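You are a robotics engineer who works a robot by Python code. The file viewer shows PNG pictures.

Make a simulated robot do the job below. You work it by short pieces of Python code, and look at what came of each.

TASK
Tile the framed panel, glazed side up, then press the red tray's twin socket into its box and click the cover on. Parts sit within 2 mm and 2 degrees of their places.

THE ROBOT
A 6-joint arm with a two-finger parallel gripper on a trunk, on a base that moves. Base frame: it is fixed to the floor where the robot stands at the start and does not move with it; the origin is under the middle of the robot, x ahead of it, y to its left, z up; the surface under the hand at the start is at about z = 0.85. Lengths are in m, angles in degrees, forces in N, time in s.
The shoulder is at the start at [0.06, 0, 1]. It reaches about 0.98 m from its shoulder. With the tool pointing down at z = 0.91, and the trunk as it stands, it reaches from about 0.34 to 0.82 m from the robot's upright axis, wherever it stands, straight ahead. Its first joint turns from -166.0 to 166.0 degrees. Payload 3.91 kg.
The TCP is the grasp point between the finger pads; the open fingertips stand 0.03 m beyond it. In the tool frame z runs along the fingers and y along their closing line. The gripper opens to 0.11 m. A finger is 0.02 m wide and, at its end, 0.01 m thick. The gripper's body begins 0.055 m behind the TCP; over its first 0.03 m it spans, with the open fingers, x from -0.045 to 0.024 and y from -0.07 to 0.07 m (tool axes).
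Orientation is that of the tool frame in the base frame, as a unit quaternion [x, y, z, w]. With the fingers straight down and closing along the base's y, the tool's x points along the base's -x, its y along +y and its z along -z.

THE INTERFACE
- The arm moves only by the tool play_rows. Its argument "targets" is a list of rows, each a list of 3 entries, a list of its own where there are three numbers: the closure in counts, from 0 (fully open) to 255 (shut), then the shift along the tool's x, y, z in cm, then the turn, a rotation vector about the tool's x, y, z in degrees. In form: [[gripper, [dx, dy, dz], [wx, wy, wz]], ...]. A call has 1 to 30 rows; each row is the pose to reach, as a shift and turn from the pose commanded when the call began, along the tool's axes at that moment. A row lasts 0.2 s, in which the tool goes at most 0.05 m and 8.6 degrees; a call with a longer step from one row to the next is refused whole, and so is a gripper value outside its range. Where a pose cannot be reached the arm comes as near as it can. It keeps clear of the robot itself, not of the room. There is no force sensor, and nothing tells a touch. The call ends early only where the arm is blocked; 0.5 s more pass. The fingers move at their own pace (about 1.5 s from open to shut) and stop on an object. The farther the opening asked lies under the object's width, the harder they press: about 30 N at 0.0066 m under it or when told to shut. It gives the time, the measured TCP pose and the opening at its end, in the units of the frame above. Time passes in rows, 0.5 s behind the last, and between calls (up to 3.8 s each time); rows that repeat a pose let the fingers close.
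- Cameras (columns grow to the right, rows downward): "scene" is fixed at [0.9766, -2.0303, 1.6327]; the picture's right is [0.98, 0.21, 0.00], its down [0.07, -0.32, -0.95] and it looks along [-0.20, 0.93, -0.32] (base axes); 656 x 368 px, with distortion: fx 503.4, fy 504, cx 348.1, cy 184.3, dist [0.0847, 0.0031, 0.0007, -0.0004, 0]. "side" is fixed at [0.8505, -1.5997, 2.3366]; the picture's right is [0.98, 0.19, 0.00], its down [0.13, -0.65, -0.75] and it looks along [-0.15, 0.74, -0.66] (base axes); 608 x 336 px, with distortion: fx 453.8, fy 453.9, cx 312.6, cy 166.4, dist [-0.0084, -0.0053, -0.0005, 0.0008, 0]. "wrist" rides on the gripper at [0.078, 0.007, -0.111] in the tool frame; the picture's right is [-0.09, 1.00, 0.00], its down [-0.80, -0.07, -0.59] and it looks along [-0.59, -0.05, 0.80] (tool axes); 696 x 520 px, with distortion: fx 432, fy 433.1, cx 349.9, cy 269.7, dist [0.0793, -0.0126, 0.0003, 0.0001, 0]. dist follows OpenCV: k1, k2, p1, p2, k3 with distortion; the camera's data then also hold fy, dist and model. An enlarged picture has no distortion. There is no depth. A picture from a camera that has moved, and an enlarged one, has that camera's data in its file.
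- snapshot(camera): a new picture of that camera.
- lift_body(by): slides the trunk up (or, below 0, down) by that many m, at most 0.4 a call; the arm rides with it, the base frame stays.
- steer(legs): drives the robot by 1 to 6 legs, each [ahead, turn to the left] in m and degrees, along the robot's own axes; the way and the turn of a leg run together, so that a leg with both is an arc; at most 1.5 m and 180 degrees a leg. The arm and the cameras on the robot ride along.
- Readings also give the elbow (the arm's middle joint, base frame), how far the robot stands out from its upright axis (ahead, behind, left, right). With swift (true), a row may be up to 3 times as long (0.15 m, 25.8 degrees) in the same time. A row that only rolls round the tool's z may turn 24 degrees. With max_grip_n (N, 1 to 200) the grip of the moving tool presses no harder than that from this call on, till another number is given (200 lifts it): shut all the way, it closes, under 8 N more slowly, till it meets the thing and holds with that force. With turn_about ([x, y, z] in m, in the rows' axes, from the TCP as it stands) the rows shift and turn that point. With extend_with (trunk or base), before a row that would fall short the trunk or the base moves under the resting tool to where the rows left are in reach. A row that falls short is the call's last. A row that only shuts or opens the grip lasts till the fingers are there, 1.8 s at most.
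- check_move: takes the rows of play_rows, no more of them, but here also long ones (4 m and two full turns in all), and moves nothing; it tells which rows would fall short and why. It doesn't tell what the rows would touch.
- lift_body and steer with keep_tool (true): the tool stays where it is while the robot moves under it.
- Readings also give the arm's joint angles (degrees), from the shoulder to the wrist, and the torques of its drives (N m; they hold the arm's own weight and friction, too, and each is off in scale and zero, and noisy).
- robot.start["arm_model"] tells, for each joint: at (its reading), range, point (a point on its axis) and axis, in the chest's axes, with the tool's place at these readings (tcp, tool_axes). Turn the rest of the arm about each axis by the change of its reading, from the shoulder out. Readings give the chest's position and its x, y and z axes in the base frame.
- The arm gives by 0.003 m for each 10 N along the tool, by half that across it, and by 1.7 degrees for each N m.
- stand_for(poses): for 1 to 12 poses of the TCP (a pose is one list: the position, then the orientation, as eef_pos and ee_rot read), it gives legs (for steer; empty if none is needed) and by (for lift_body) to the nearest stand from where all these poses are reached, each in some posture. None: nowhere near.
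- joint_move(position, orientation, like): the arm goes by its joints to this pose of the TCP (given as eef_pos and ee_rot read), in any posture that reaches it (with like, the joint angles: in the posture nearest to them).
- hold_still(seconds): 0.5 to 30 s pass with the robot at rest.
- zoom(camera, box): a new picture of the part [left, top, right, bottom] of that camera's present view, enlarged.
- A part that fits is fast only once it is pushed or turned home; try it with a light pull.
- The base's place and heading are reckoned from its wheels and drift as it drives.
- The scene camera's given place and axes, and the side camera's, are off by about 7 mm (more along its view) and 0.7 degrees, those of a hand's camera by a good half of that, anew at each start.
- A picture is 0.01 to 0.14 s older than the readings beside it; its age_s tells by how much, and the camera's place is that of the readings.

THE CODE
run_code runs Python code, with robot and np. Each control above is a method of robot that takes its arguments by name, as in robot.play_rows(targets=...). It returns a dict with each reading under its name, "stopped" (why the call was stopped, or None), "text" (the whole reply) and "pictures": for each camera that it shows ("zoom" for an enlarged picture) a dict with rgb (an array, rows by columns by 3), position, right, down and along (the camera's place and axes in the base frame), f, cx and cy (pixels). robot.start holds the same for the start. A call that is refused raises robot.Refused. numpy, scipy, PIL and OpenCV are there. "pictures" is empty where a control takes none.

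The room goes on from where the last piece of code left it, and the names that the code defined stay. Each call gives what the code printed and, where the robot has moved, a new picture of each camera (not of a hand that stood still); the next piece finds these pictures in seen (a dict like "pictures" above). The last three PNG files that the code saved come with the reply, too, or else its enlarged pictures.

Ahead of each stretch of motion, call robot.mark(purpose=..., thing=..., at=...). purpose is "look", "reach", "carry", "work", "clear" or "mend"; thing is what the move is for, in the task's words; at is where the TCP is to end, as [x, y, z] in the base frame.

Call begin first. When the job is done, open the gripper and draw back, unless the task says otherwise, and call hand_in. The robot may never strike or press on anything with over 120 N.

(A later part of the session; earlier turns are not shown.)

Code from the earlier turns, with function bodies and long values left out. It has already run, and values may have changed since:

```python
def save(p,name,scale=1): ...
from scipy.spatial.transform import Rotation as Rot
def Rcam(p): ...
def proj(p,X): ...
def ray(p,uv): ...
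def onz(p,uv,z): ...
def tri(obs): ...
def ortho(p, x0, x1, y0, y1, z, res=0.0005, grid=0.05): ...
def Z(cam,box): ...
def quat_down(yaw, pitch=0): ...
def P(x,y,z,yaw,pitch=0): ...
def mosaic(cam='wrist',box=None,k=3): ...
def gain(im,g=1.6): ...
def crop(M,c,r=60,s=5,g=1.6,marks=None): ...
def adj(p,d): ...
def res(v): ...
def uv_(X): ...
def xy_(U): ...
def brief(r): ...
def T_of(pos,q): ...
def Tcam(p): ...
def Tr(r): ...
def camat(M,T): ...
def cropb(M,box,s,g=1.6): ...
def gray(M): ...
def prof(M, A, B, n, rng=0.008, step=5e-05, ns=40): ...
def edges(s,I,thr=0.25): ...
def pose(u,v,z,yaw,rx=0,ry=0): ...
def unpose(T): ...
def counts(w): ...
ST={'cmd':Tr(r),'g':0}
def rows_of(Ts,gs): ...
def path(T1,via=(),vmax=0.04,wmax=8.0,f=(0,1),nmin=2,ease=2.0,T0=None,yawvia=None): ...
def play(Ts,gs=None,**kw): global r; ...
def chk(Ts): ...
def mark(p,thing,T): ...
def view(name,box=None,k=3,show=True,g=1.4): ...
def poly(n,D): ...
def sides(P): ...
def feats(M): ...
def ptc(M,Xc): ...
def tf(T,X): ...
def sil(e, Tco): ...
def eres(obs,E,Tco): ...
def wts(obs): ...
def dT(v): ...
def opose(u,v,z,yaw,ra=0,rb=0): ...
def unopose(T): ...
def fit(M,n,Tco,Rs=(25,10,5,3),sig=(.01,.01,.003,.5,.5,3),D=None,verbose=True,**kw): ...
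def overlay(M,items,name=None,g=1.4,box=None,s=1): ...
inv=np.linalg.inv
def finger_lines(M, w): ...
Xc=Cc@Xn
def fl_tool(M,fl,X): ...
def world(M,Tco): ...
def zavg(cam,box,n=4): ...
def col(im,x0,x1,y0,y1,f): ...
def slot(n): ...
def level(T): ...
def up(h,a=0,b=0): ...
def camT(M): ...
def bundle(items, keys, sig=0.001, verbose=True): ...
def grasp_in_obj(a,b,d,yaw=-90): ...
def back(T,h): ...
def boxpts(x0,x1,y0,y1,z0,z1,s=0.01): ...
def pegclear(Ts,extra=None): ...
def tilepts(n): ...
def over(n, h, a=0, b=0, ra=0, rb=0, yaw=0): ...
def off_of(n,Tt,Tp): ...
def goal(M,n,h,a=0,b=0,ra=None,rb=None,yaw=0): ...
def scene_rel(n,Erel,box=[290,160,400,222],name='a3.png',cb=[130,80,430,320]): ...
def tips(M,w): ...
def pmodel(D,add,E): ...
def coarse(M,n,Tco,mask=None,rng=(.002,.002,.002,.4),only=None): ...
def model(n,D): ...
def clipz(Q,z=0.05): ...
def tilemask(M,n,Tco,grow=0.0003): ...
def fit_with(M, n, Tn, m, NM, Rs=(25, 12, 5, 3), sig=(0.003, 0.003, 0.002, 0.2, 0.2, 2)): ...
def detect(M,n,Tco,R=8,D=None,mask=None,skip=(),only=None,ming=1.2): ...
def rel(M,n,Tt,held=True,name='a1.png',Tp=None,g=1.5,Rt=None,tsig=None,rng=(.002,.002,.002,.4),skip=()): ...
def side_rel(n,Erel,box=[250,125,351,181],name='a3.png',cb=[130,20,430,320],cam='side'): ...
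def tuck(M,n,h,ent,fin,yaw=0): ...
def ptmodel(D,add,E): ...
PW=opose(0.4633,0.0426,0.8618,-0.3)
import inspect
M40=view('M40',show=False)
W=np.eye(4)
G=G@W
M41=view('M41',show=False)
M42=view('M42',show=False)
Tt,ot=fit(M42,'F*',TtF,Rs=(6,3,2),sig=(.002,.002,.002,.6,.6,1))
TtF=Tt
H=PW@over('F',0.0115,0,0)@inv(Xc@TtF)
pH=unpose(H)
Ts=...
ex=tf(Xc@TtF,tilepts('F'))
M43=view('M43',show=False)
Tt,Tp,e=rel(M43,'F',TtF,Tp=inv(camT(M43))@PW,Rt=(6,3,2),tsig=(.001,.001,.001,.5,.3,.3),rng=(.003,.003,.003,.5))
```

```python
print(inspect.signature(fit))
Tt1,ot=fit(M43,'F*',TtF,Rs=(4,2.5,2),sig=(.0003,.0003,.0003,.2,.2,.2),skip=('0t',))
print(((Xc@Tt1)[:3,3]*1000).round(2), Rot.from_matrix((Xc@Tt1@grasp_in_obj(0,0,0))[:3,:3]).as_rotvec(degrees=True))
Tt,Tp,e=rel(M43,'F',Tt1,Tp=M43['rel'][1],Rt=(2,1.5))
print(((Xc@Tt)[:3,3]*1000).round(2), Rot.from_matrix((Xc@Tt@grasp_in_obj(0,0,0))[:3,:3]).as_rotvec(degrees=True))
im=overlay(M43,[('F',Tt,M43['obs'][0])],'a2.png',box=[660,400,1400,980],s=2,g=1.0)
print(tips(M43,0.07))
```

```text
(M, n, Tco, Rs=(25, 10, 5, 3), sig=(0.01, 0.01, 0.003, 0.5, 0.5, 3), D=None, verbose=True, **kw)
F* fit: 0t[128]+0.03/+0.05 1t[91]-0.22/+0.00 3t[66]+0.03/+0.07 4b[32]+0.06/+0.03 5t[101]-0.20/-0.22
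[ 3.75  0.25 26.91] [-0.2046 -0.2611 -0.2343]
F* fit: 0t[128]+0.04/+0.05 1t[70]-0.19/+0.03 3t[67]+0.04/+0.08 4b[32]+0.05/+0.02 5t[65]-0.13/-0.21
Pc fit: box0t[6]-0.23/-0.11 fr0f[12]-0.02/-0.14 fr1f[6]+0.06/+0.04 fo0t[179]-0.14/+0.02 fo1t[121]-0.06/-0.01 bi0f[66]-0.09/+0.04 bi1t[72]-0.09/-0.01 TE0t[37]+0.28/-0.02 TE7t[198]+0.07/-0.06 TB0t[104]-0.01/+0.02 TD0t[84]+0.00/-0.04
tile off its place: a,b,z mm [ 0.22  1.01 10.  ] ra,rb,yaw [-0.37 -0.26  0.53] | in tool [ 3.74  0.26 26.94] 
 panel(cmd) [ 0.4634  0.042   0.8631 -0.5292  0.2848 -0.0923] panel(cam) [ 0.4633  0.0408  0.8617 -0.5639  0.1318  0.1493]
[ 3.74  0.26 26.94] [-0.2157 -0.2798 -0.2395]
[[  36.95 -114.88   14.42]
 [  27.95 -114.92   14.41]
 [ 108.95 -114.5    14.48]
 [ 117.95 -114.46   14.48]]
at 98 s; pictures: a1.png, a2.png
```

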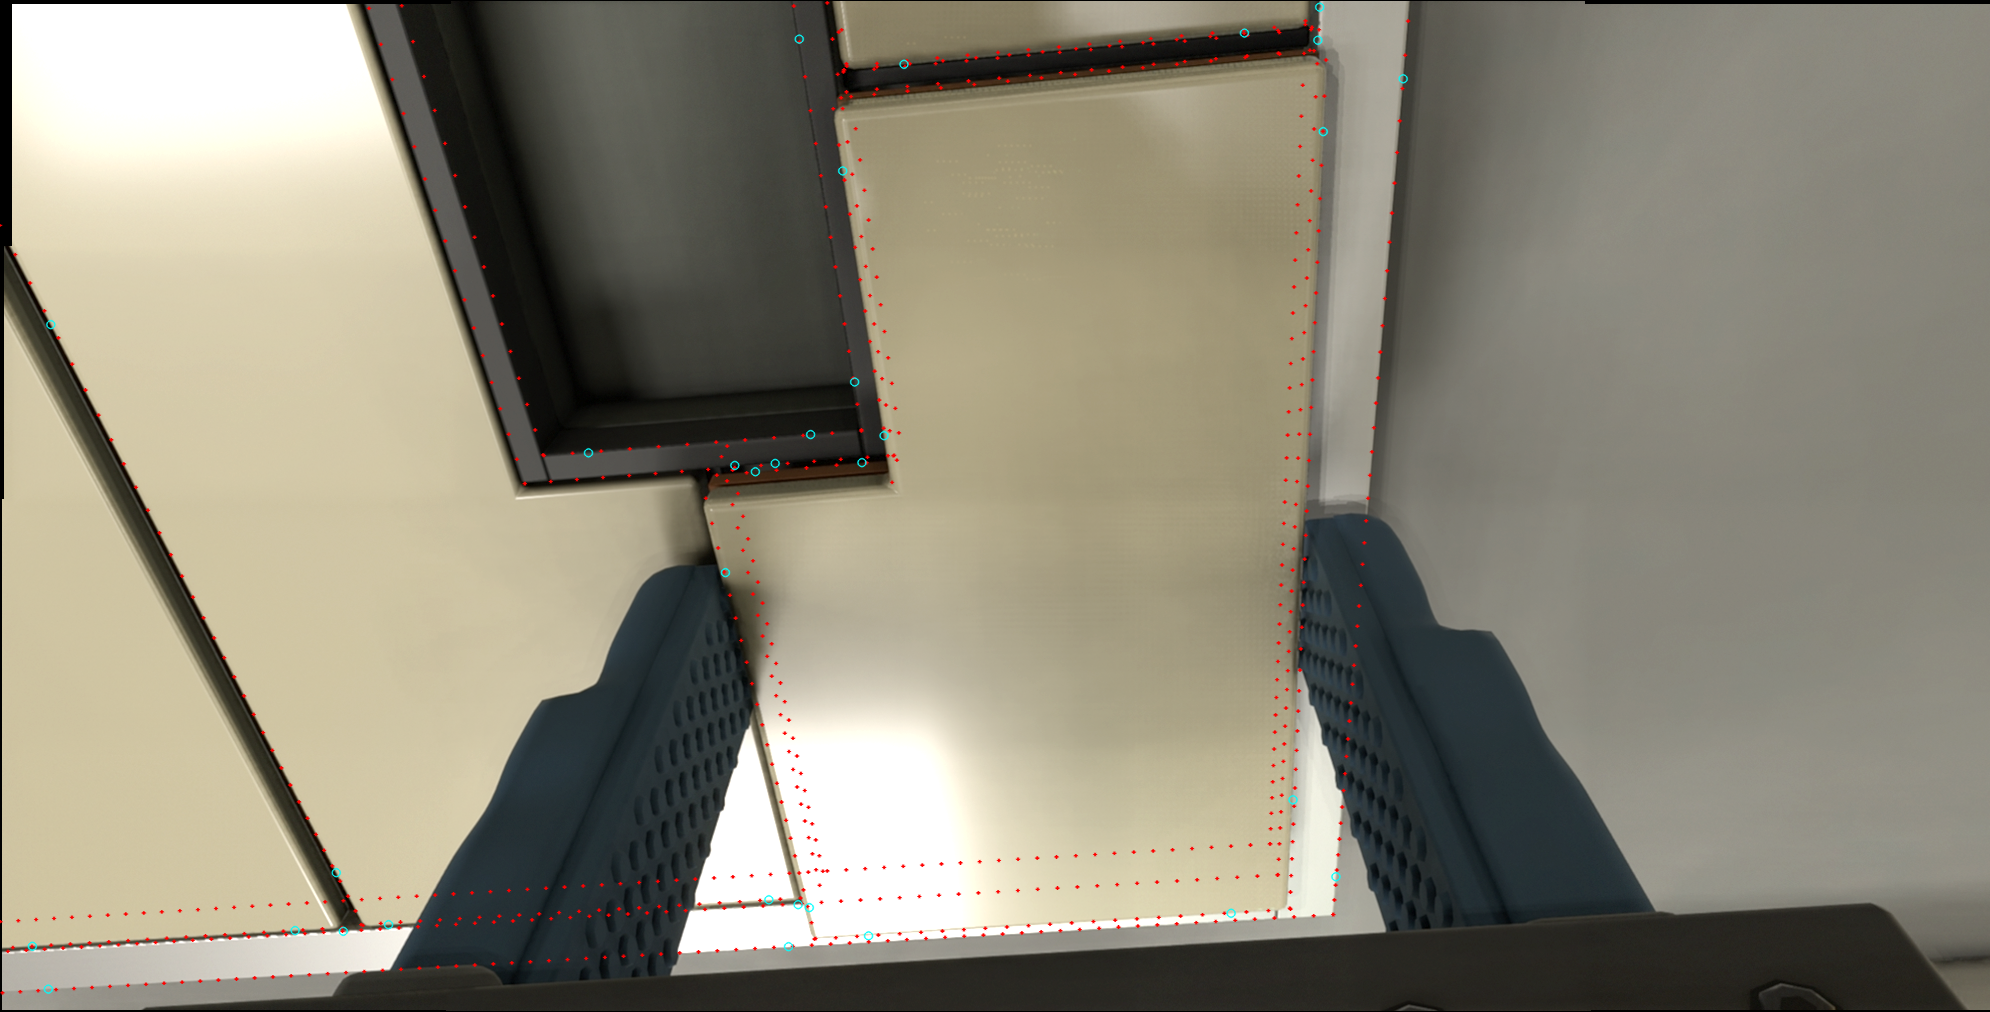

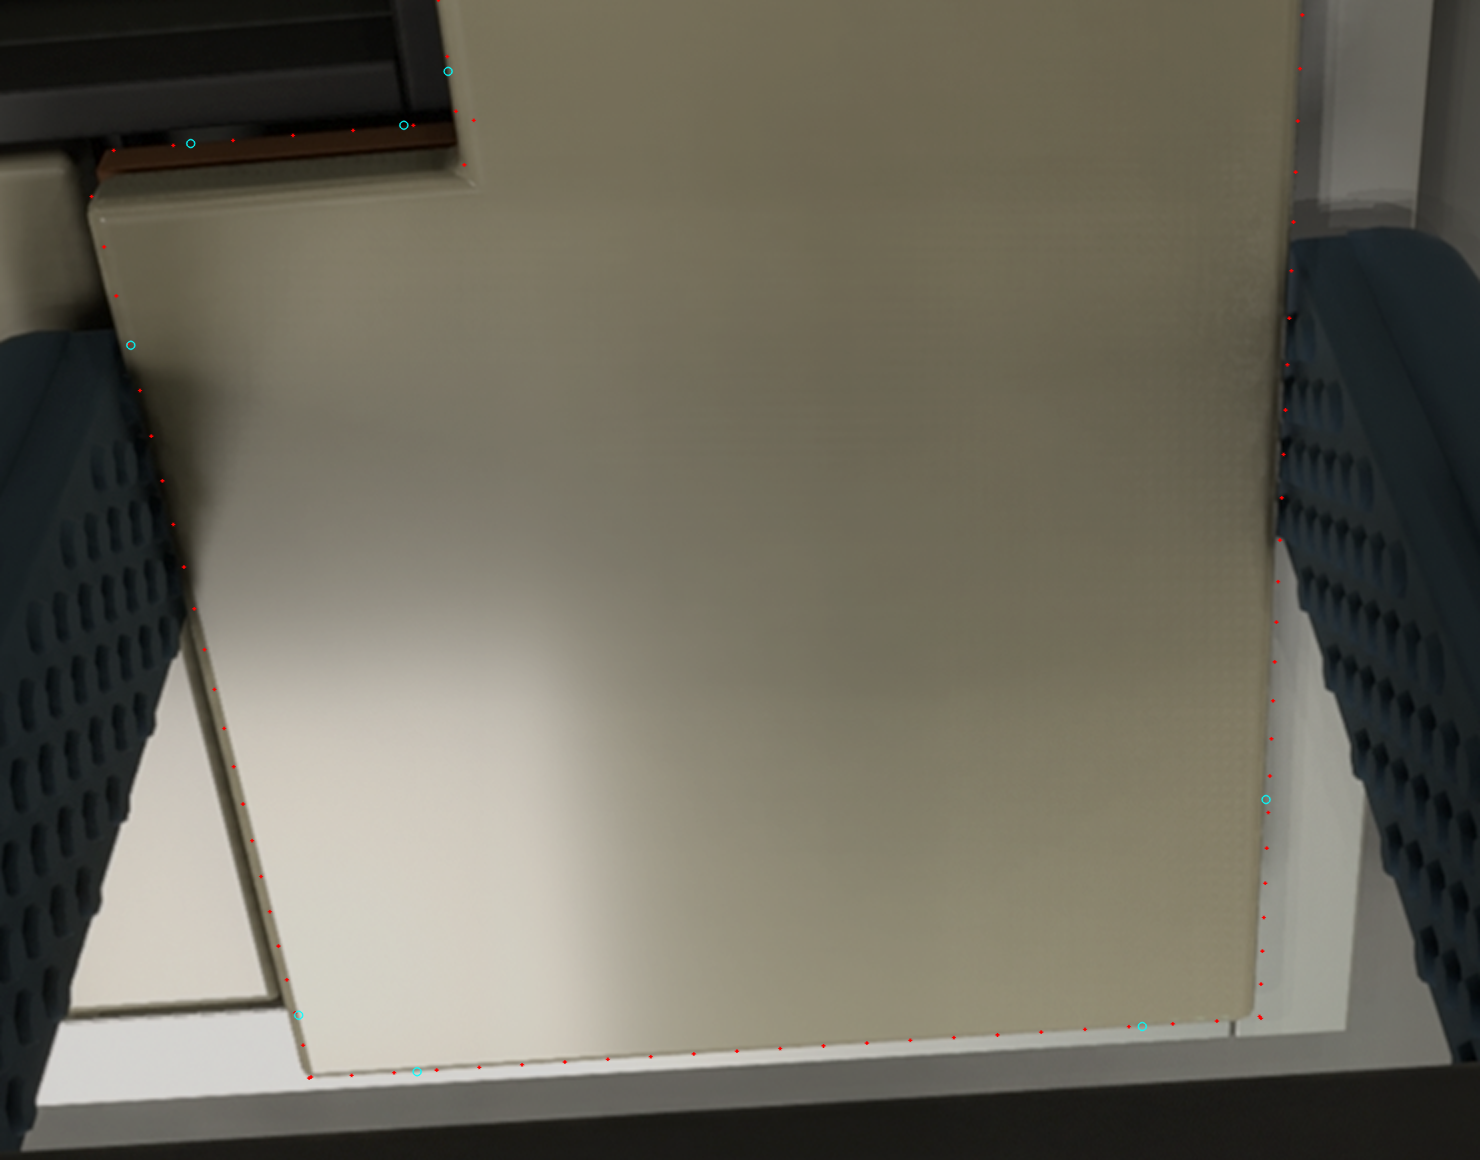

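```python
from PIL import Image
def strip(M,pts,w=24,s=6,g=1.3):
    out=[]
    for (x,y) in pts:
        c=gain(M['rgb'][y-w:y+w,x-w:x+w],g); c=np.array(Image.fromarray(c).resize((2*w*s,2*w*s),Image.BICUBIC))
        c[w*s,::6]=[255,0,0]; c[::6,w*s]=[255,0,0]
        out.append(c)
    return np.concatenate(out,1)
pts=[(840,120),(1326,74),(710,510),(815,938),(1288,908),(1296,760)]
save(np.concatenate([strip(M42,pts,g=1.8),strip(M43,pts)],0),'a1.png')
```

```text
at 98 s; pictures: a1.png
```

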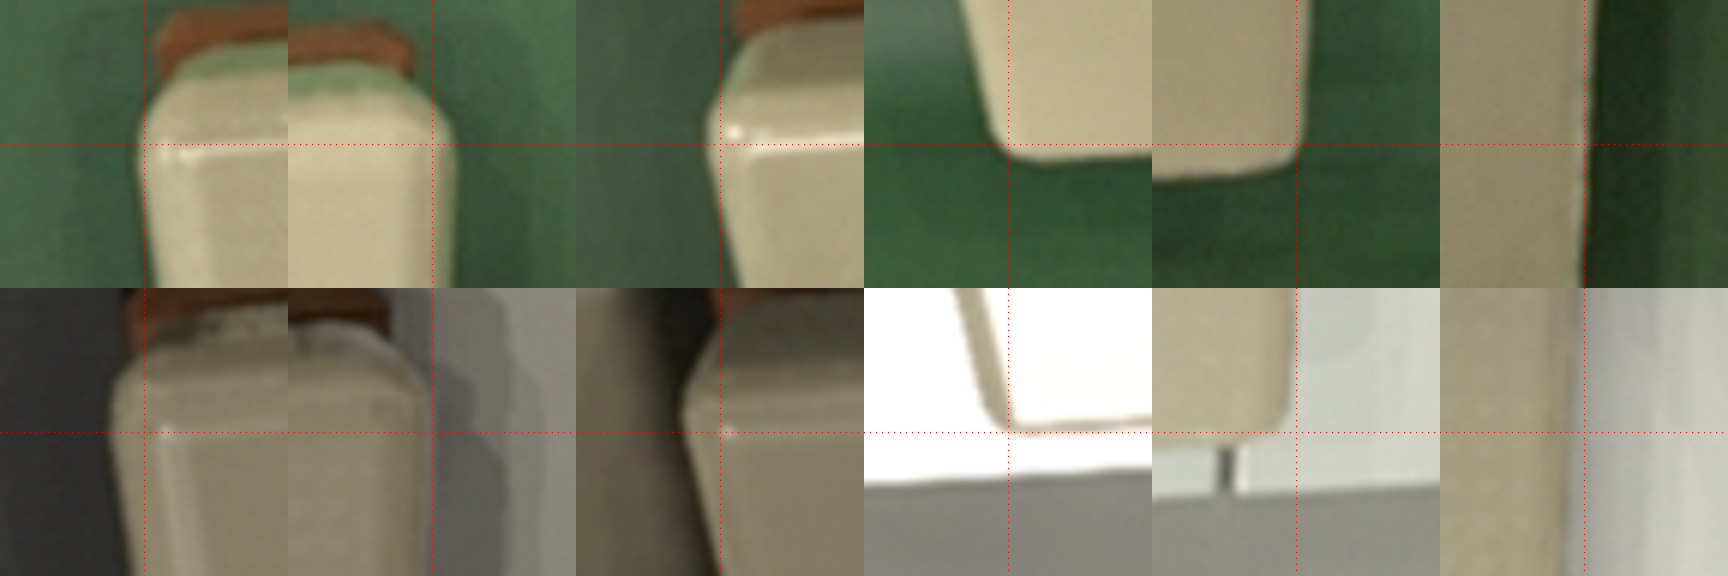

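```python
from scipy.optimize import least_squares
P3=np.array([[-0.013,0.0545,-0.001],[0.035,0.0545,-0.001],[-0.035,0.0155,-0.001],[-0.035,-0.0545,-0.0005],[0.035,-0.0545,-0.0005],[0.035,-0.025,-0.0005]])
dpx=np.array([[-4.7,-4.3],[-4.8,-5],[-4,-3.7],[-1.9,-2.3],[-2.2,-3],[-3.1,-3.4]])
def pj(M,T,P): 
    X=tf(T,P); return np.c_[M['f']*X[:,0]/X[:,2]+M['cx'],M['f']*X[:,1]/X[:,2]+M['cy']]
p0=pj(M42,TtF,P3); print(p0.round(1))
def dTm(x):
    W=np.eye(4); W[:3,3]=x[:3]/1000; W[:3,:3]=Rot.from_rotvec(x[3:],degrees=True).as_matrix(); return W
s=least_squares(lambda x:np.r_[((pj(M43,TtF@dTm(x),P3)-p0-dpx)/[0.3,0.6]).ravel(),x/[.5,.5,.5,.4,.4,.5]],np.zeros(6))
print(s.x.round(2),s.fun.round(1))
TtH=TtF@dTm(s.x)
print(((Xc@TtH)[:3,3]*1000).round(2), Rot.from_matrix((Xc@TtH@grasp_in_obj(0,0,0))[:3,:3]).as_rotvec(degrees=True))
def relh(M,n,Tt,Tp,**kw):
    return rel(M,n,Tt,Tp=Tp,Rt=(1.5,),tsig=(1e-6,1e-6,1e-6,1e-4,1e-4,1e-4),**kw)
Tt,Tp,e=relh(M43,'F',TtH,M43['rel'][1])
print(tips(M43,0.07))
```

```text
[[ 836.2  108.6]
 [1330.8   62.1]
 [ 705.6  498.6]
 [ 812.8  941.9]
 [1289.1  912. ]
 [1297.5  745.1]]
[-0.37  0.39 -0.22 -0.01  0.02  0.07] [-0.5  0.1 -0.2 -0.1  1.1  0.7 -1.3 -0.4 -0.2 -0.2  1.1 -0.2 -0.7  0.8 -0.4 -0.   0.   0.1]
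[ 4.09  0.04 26.53] [ 0.162  -0.2053 -0.0051]
F* fit: 0t[128]+0.03/+0.12 1t[102]+0.11/+0.01 2b[84]+0.02/+0.00 3t[66]-0.07/-0.13 4b[23]-0.14/-0.16 5t[101]+0.11/-0.05
Pc fit: fr0f[11]-0.02/-0.05 fr1f[7]+0.04/+0.02 fo0t[183]-0.14/+0.03 fo1t[121]-0.06/-0.01 bi0f[66]-0.08/+0.06 bi1t[68]-0.11/-0.03 TE0t[37]+0.28/-0.01 TE7t[198]+0.05/-0.05 TB0t[104]-0.02/+0.02 TD0t[84]-0.01/-0.04 TD5t[6]+0.11/+0.09
tile off its place: a,b,z mm [-0.04  1.38 10.39] ra,rb,yaw [-0.32  0.12  0.29] | in tool [ 4.09  0.04 26.53] 
 panel(cmd) [ 0.4634  0.0419  0.8632 -0.519   0.3162 -0.0983] panel(cam) [ 0.4633  0.0408  0.8617 -0.5538  0.1633  0.1433]
[[  36.96 -114.86   14.41]
 [  27.96 -114.91   14.4 ]
 [ 108.96 -114.5    14.46]
 [ 117.96 -114.46   14.47]]
at 98 s; pictures: a1.png
```

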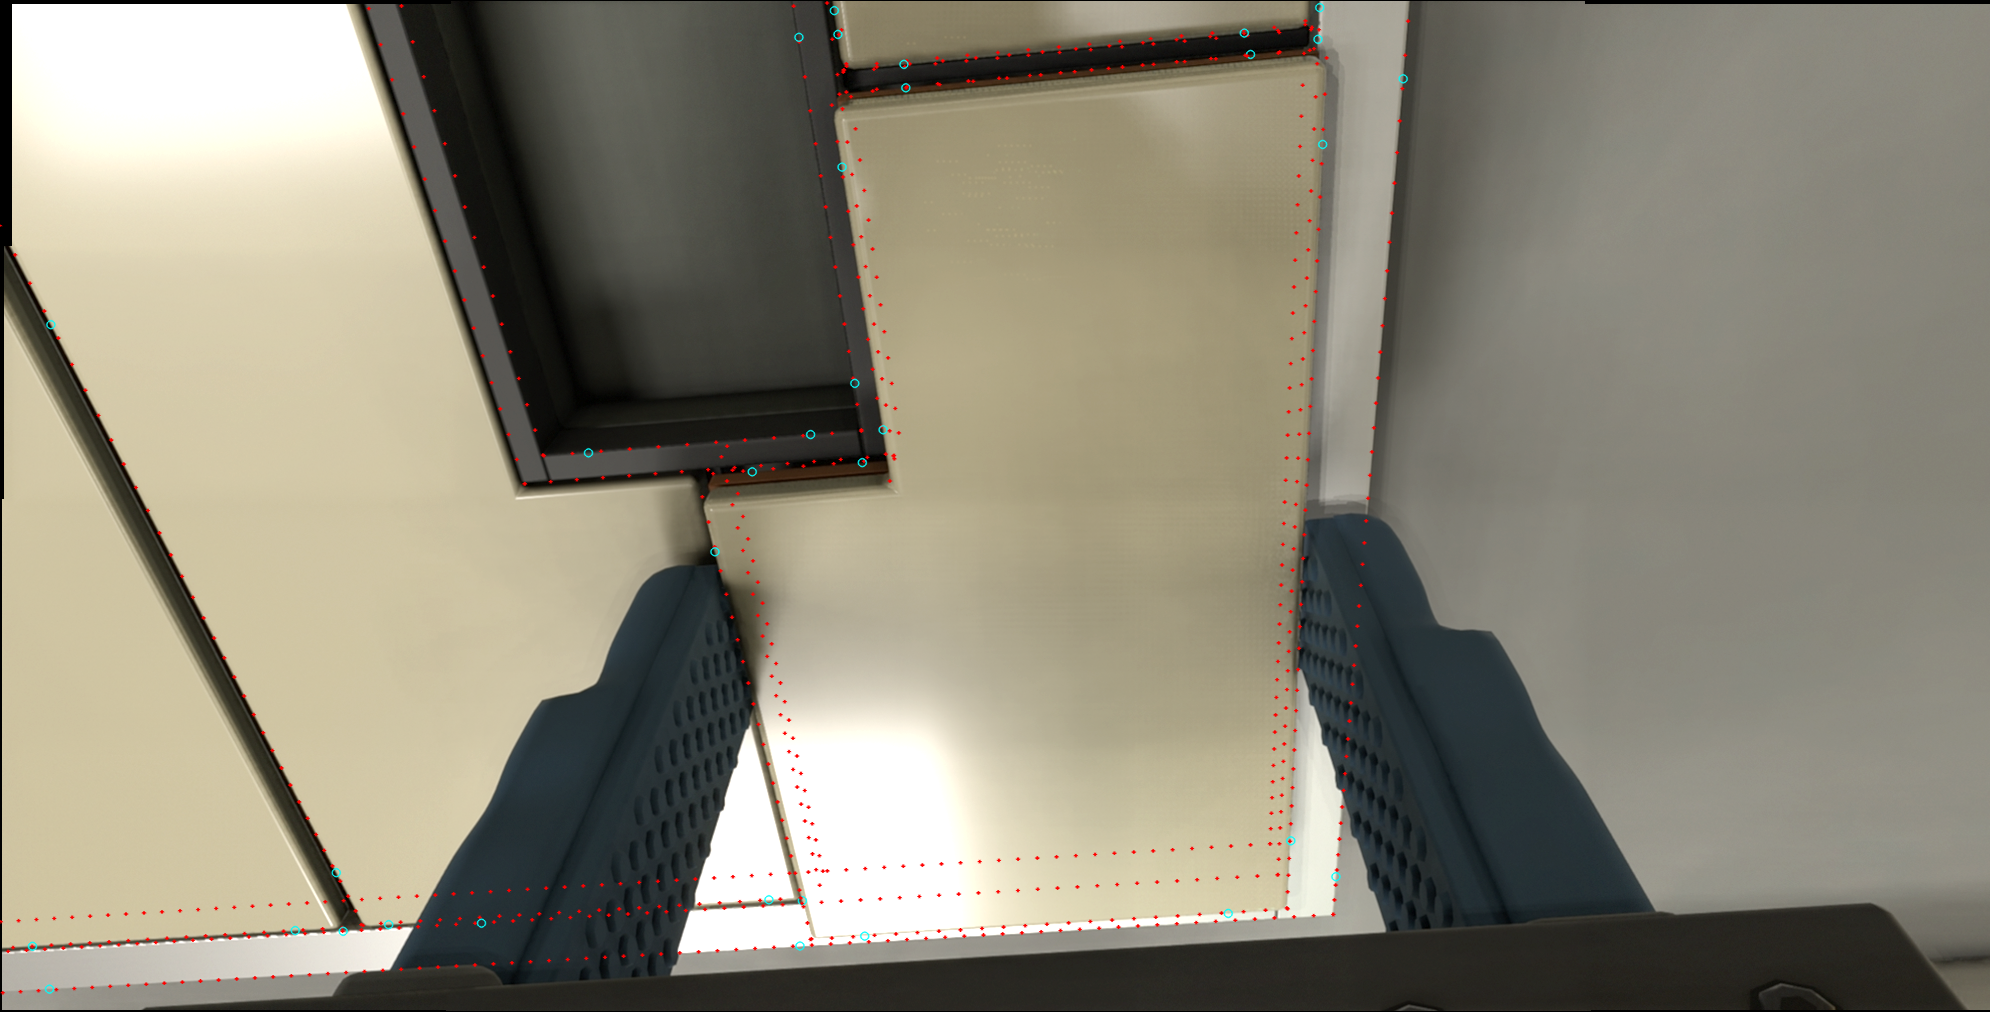

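```python
play([goal(M43,'F',0.0097,0.0001,0.0002,ra=-0.1,yaw=0.08),goal(M43,'F',0.0086,0.0001,-0.0002,ra=0,yaw=0)])
M44=view('M44',show=False)
Tt,Tp,e=relh(M44,'F',TtH,inv(camT(M44))@world(M43,M43['rel'][1]))
print(tips(M44,0.07))
```

```text
cmd  [  0.5353  -0.0753   0.9053 -90.5243  -0.1414   0.5216]
read [  0.5364  -0.0763   0.9056 -90.5672   0.2368   0.0978] w 0.0693 t 98.3
q [46.5, 43.5, 0.0, 76.6, 0.0, 60.0, 45.9] tau [-0.19, -20.47, 0.02, -7.37, 0.04, -0.03, -0.04] chest [-0.0375, 0.3704, 1.0001]
M44 cam in tool [ 0.078   0.0062 -0.1133] [-27.7258 -29.9063  91.5469] tool by cam [  0.5362  -0.0762   0.9078 -90.4671  -0.0257   0.1356]
F* fit: 0t[128]+0.02/+0.12 1t[106]+0.10/+0.01 2b[84]+0.02/-0.00 3t[66]-0.05/-0.10 4b[15]-0.16/-0.16 5t[99]+0.12/-0.01
Pc fit: x30t[41]-0.14/-0.18 box0t[25]-0.15/-0.17 fr0f[9]-0.00/-0.12 fr1f[6]+0.04/+0.03 fo0t[172]-0.17/-0.00 fo1t[109]+0.01/-0.04 bi0f[66]-0.18/-0.06 bi1t[81]-0.07/-0.01 TE0t[36]+0.27/-0.02 TE7t[192]+0.15/-0.04 TB0t[102]-0.02/+0.01 TD0t[84]+0.12/+0.09
tile off its place: a,b,z mm [ 0.53 -0.05  9.51] ra,rb,yaw [-0.2   0.14 -0.17] | in tool [ 4.09  0.04 26.53] 
 panel(cmd) [ 0.4627  0.0416  0.8626 -0.3515  0.5193 -0.124 ] panel(cam) [ 0.4628  0.0401  0.8617 -0.5644  0.1338 -0.0065]
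[[  37.5  -116.01   13.53]
 [  28.5  -115.98   13.53]
 [ 109.49 -116.23   13.56]
 [ 118.49 -116.25   13.56]]
at 98 s; pictures: scene, wrist, side, a1.png
```

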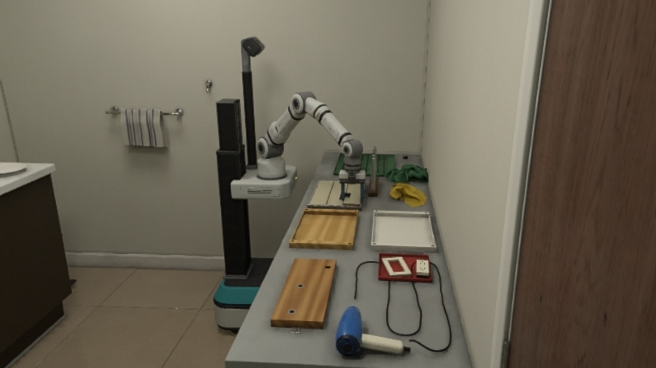

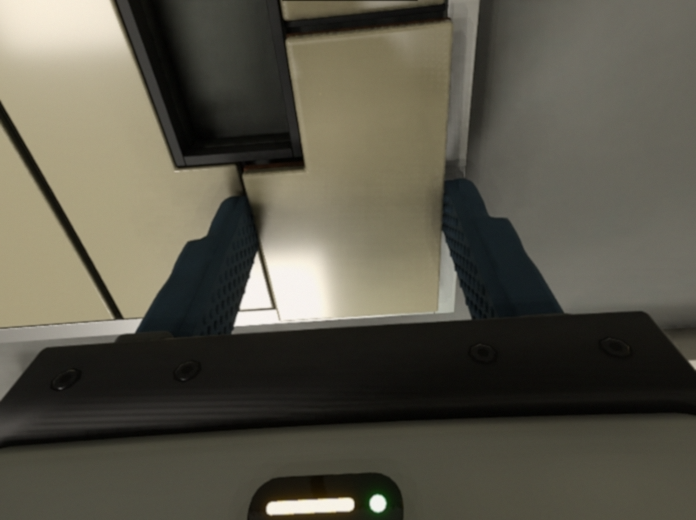

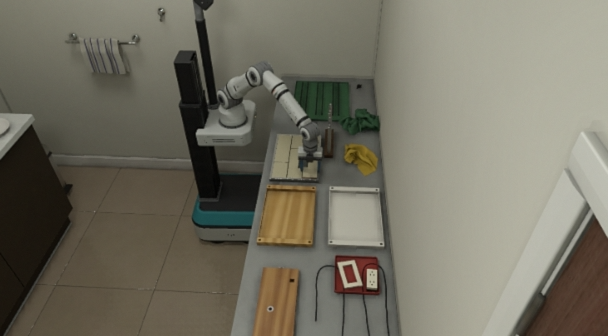

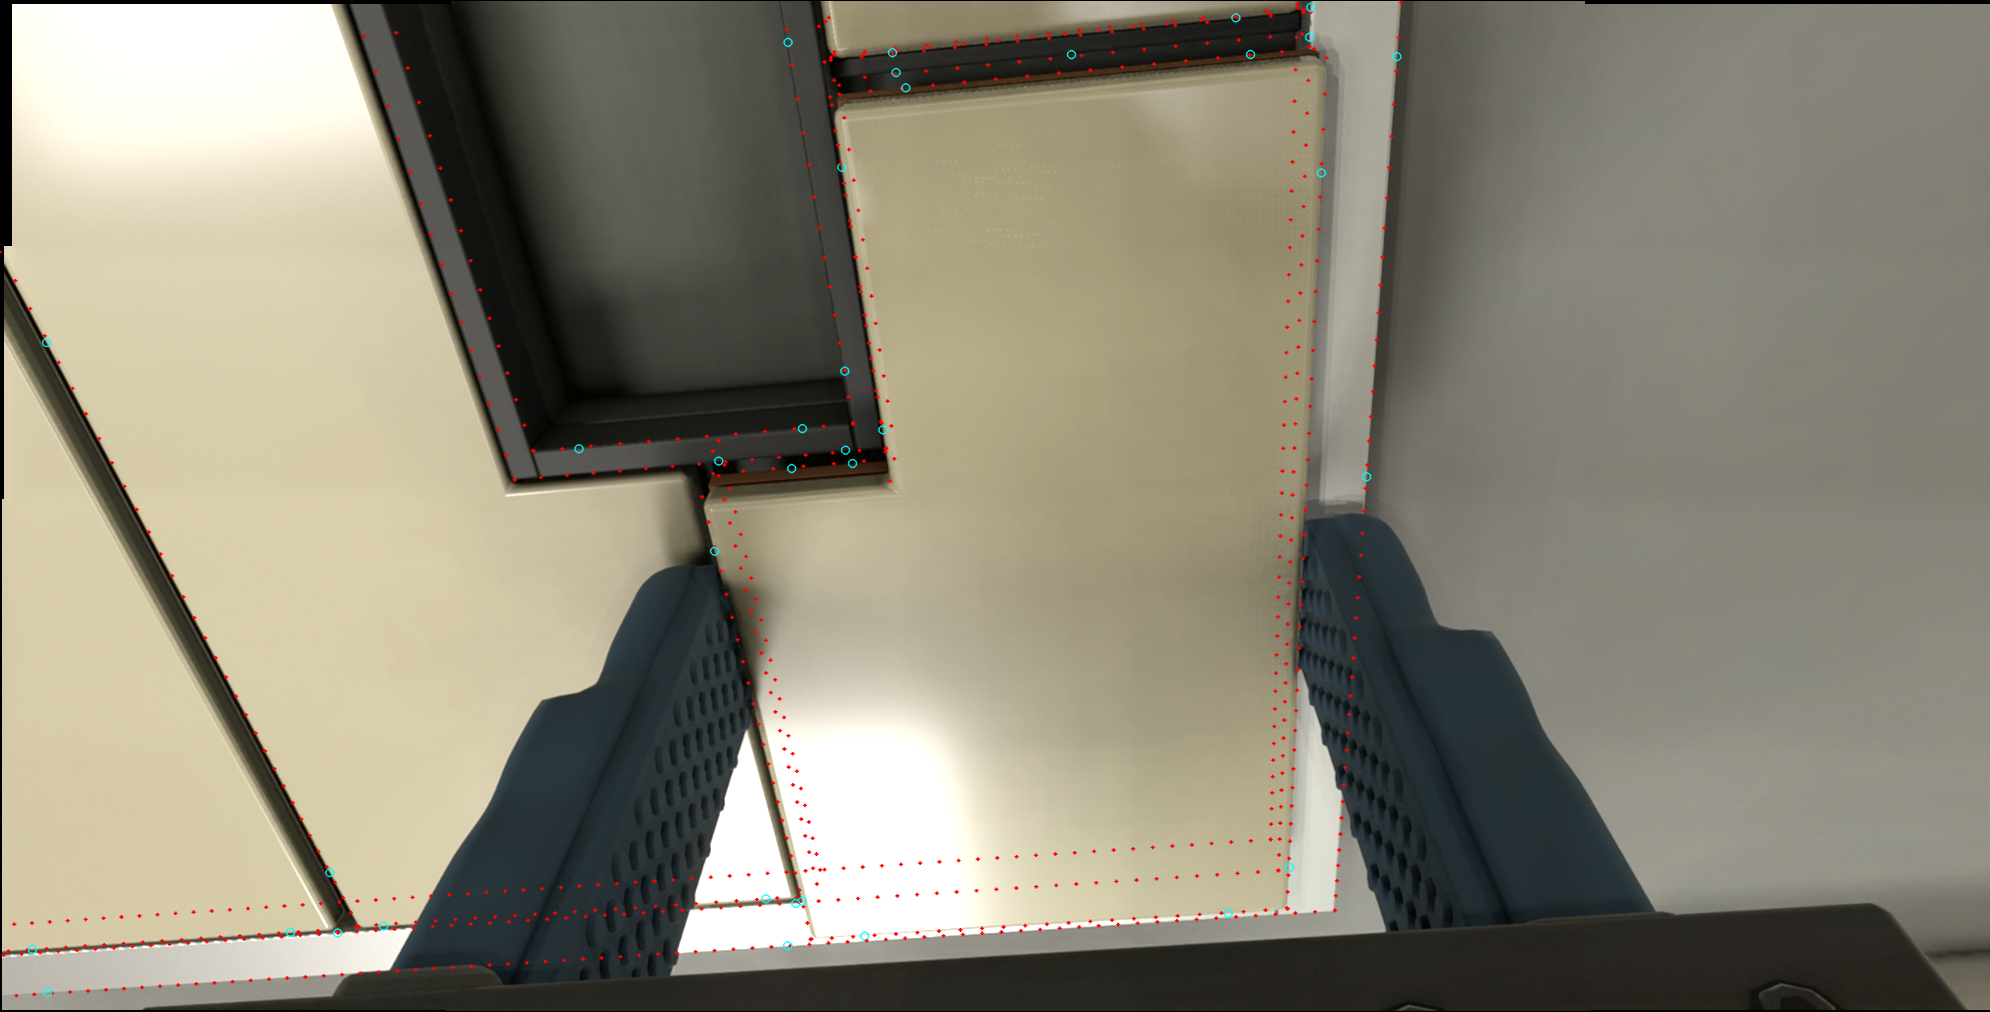

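```python
play([goal(M44,'F',0.0085,0.0002,-0.00015,ra=-0.1,yaw=-0.08),goal(M44,'F',0.0068,0.00025,-0.00025,ra=0,yaw=-0.05),goal(M44,'F',0.0053,0.0004,-0.0004,ra=0,yaw=-0.05)])
M45=view('M45',show=False)
Tt,Tp,e=relh(M45,'F',TtH,inv(camT(M45))@world(M44,M44['rel'][1]))
print(tips(M45,0.07))
```

```text
cmd  [  0.5352  -0.0758   0.901  -90.4068  -0.1422   0.7247]
read [  0.535   -0.0764   0.9036 -90.4055   0.0403   0.5714] w 0.0693 t 99.0
q [46.7, 43.8, 0.0, 76.4, 0.4, 60.2, 45.5] tau [-0.24, -19.85, 0.31, -6.58, -0.13, -0.21, -0.12] chest [-0.0378, 0.3707, 1.0002]
M45 cam in tool [ 0.0781  0.0075 -0.1124] [-27.622  -30.1734  91.572 ] tool by cam [  0.5355  -0.0764   0.9051 -90.4197  -0.0133   0.5173]
F* fit: 0t[128]+0.03/+0.12 1t[111]+0.05/+0.02 2b[84]+0.02/-0.01 3t[66]-0.06/-0.14 5t[105]+0.11/+0.01
Pc fit: box1f[17]-0.16/-0.12 fr0f[33]+0.01/-0.06 fr1f[6]-0.08/-0.04 fo1t[107]+0.03/-0.00 bi0f[66]+0.03/+0.13 bi1t[56]-0.05/-0.07 bi3f[87]-0.11/-0.11 TE0t[38]+0.25/-0.08 TE7t[189]-0.18/-0.01 TB0t[101]-0.02/-0.01 TD0t[84]+0.03/+0.05
tile off its place: a,b,z mm [-0.04 -0.43  6.68] ra,rb,yaw [ 0.01  0.29 -0.33] | in tool [ 4.09  0.04 26.53] 
 panel(cmd) [ 0.4626  0.0413  0.861  -0.0698  0.5069 -0.2776] panel(cam) [ 0.4623  0.0403  0.862  -0.3522  0.3003 -0.1451]
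[[  36.93 -116.3    10.78]
 [  27.93 -116.25   10.8 ]
 [ 108.93 -116.73   10.61]
 [ 117.93 -116.78   10.59]]
at 99 s; pictures: scene, wrist, side, a1.png
```

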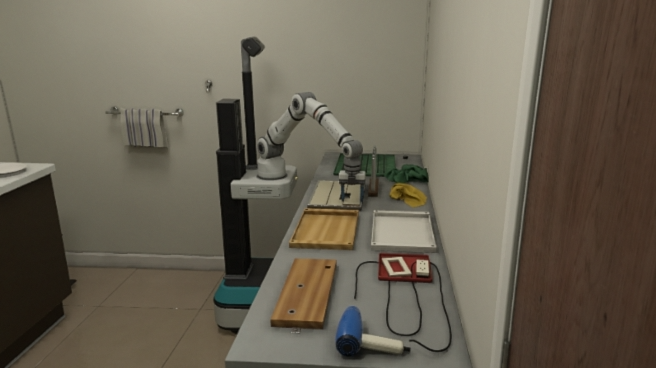

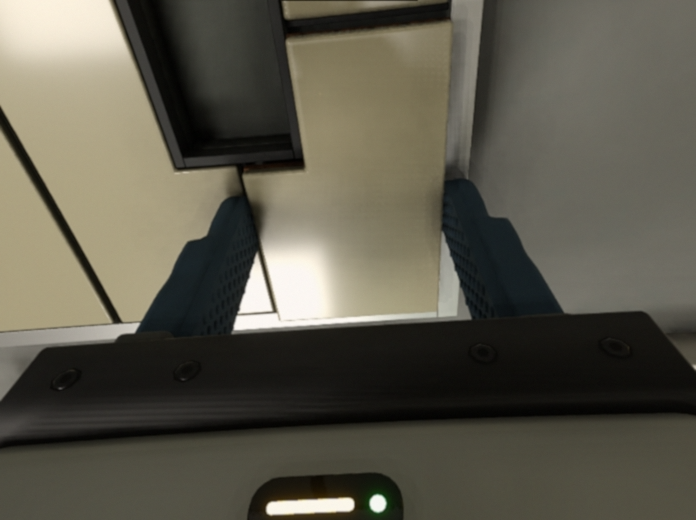

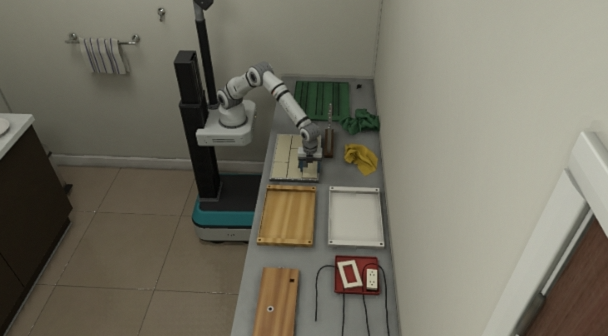

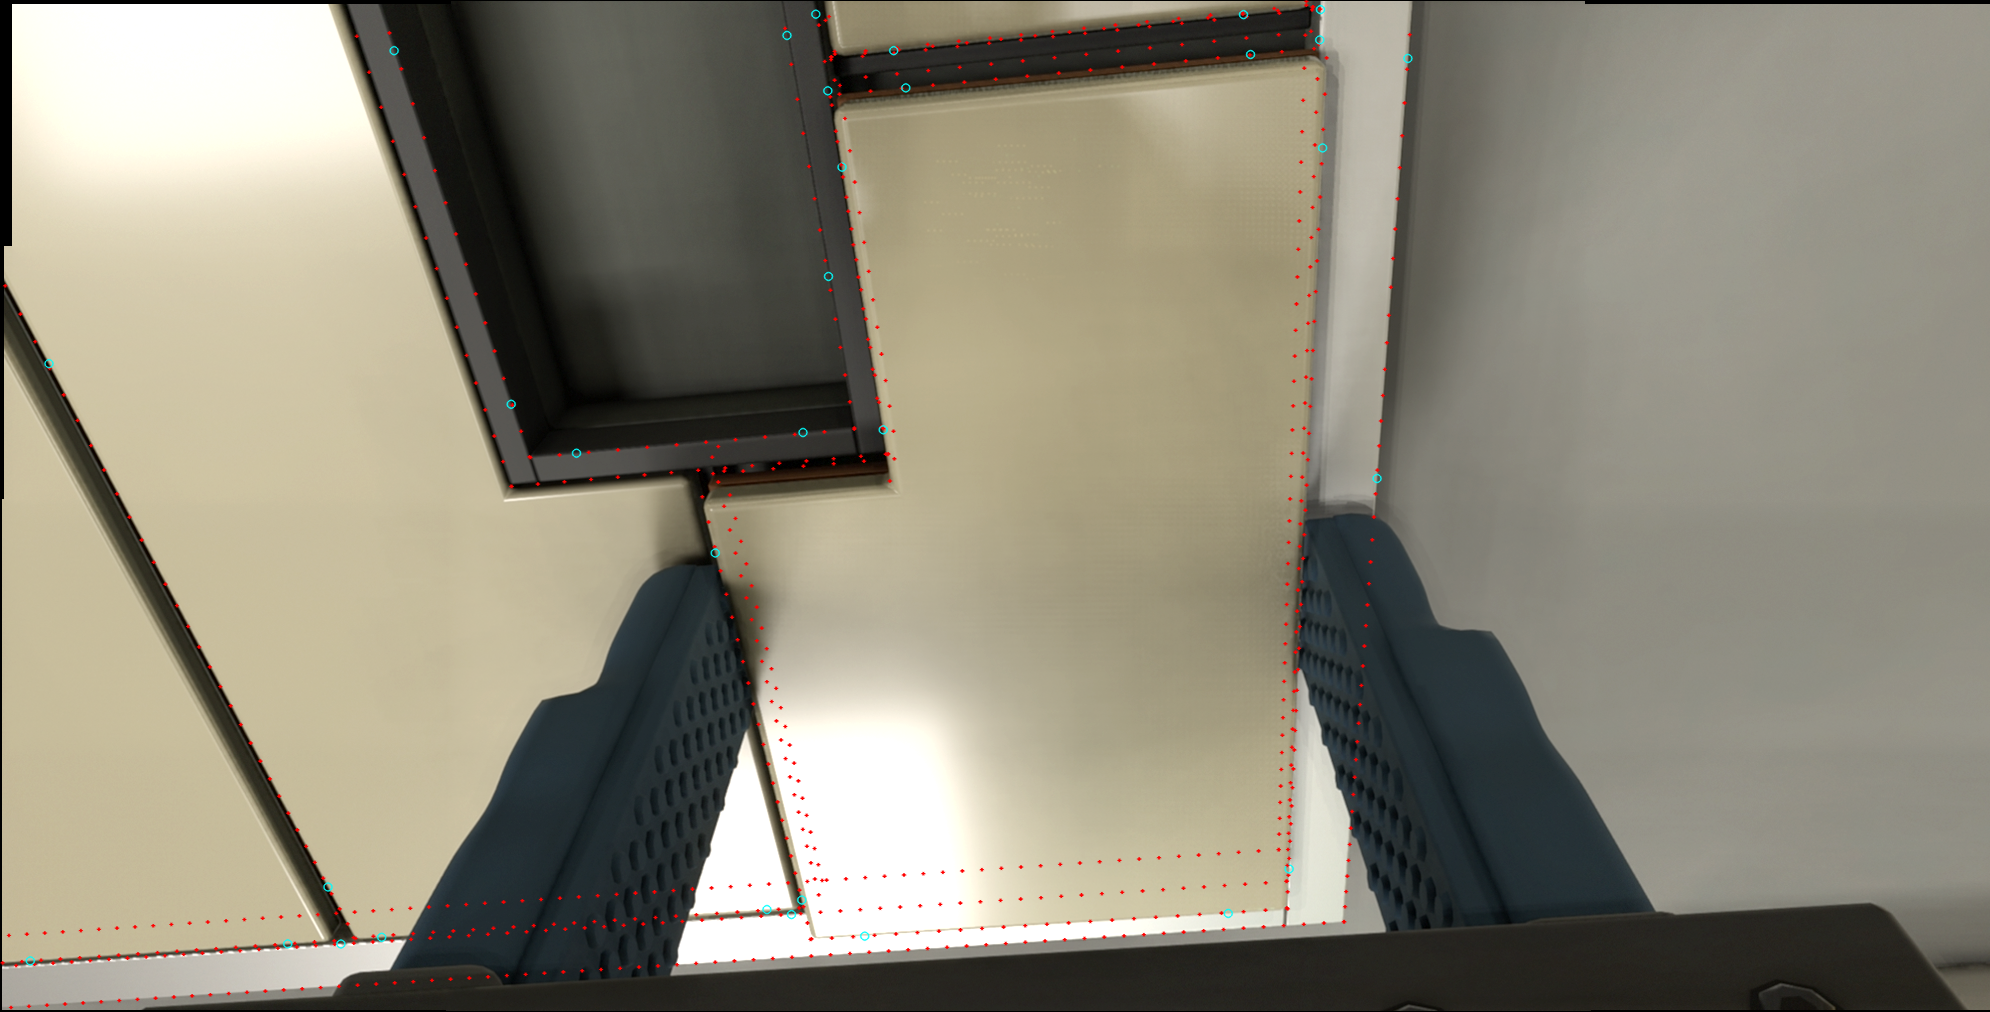

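```python
play([goal(M45,'F',0.0063,0.0001,-0.0001,ra=0,yaw=-0.1),goal(M45,'F',0.0055,0.0002,-0.0001,ra=0,yaw=-0.05)])
M46=view('M46',show=False)
Tt,Tp,e=relh(M46,'F',TtH,inv(camT(M46))@world(M45,M45['rel'][1]))
print(tips(M46,0.07))
```

```text
cmd  [  0.5355  -0.0754   0.8999 -90.1243  -0.1447   0.7123]
read [  0.5349  -0.0766   0.9022 -89.9956  -0.0365   0.4849] w 0.0693 t 99.5
q [46.7, 43.8, 0.0, 76.6, 0.5, 59.9, 45.0] tau [0.02, -20.52, 0.19, -7.2, -0.09, -0.22, -0.09] chest [-0.0376, 0.3706, 1.0001]
M46 cam in tool [ 0.078   0.0075 -0.1136] [-27.6059 -30.1344  91.5542] tool by cam [  0.5355  -0.0766   0.9049 -89.9828  -0.0978   0.4637]
F* fit: 0t[128]+0.03/+0.12 1t[117]+0.11/+0.02 2b[84]+0.01/-0.01 3t[66]-0.07/-0.14 5t[94]+0.12/+0.02
Pc fit: x30t[78]-0.11/-0.12 box1f[16]-0.11/-0.07 fr0f[8]+0.01/-0.03 fr1f[7]-0.09/-0.08 fo1t[107]-0.02/+0.00 bi0f[66]-0.04/+0.06 bi1t[63]-0.07/-0.11 bi3f[86]-0.08/-0.09 TE0t[38]+0.23/-0.08 TE7t[186]-0.15/+0.02 TB0t[99]-0.02/-0.01 TD0t[84]+0.15/+0.20
tile off its place: a,b,z mm [-0.04 -0.39  5.97] ra,rb,yaw [-0.02  0.29 -0.12] | in tool [ 4.09  0.04 26.53] 
 panel(cmd) [ 0.4627  0.0415  0.8606  0.0026  0.5233 -0.27  ] panel(cam) [ 0.4618  0.0397  0.8623 -0.1255  0.2752 -0.2203]
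[[  36.94 -116.39   10.07]
 [  27.94 -116.37   10.09]
 [ 108.94 -116.55    9.91]
 [ 117.94 -116.57    9.89]]
at 100 s; pictures: scene, wrist, side, a1.png
```

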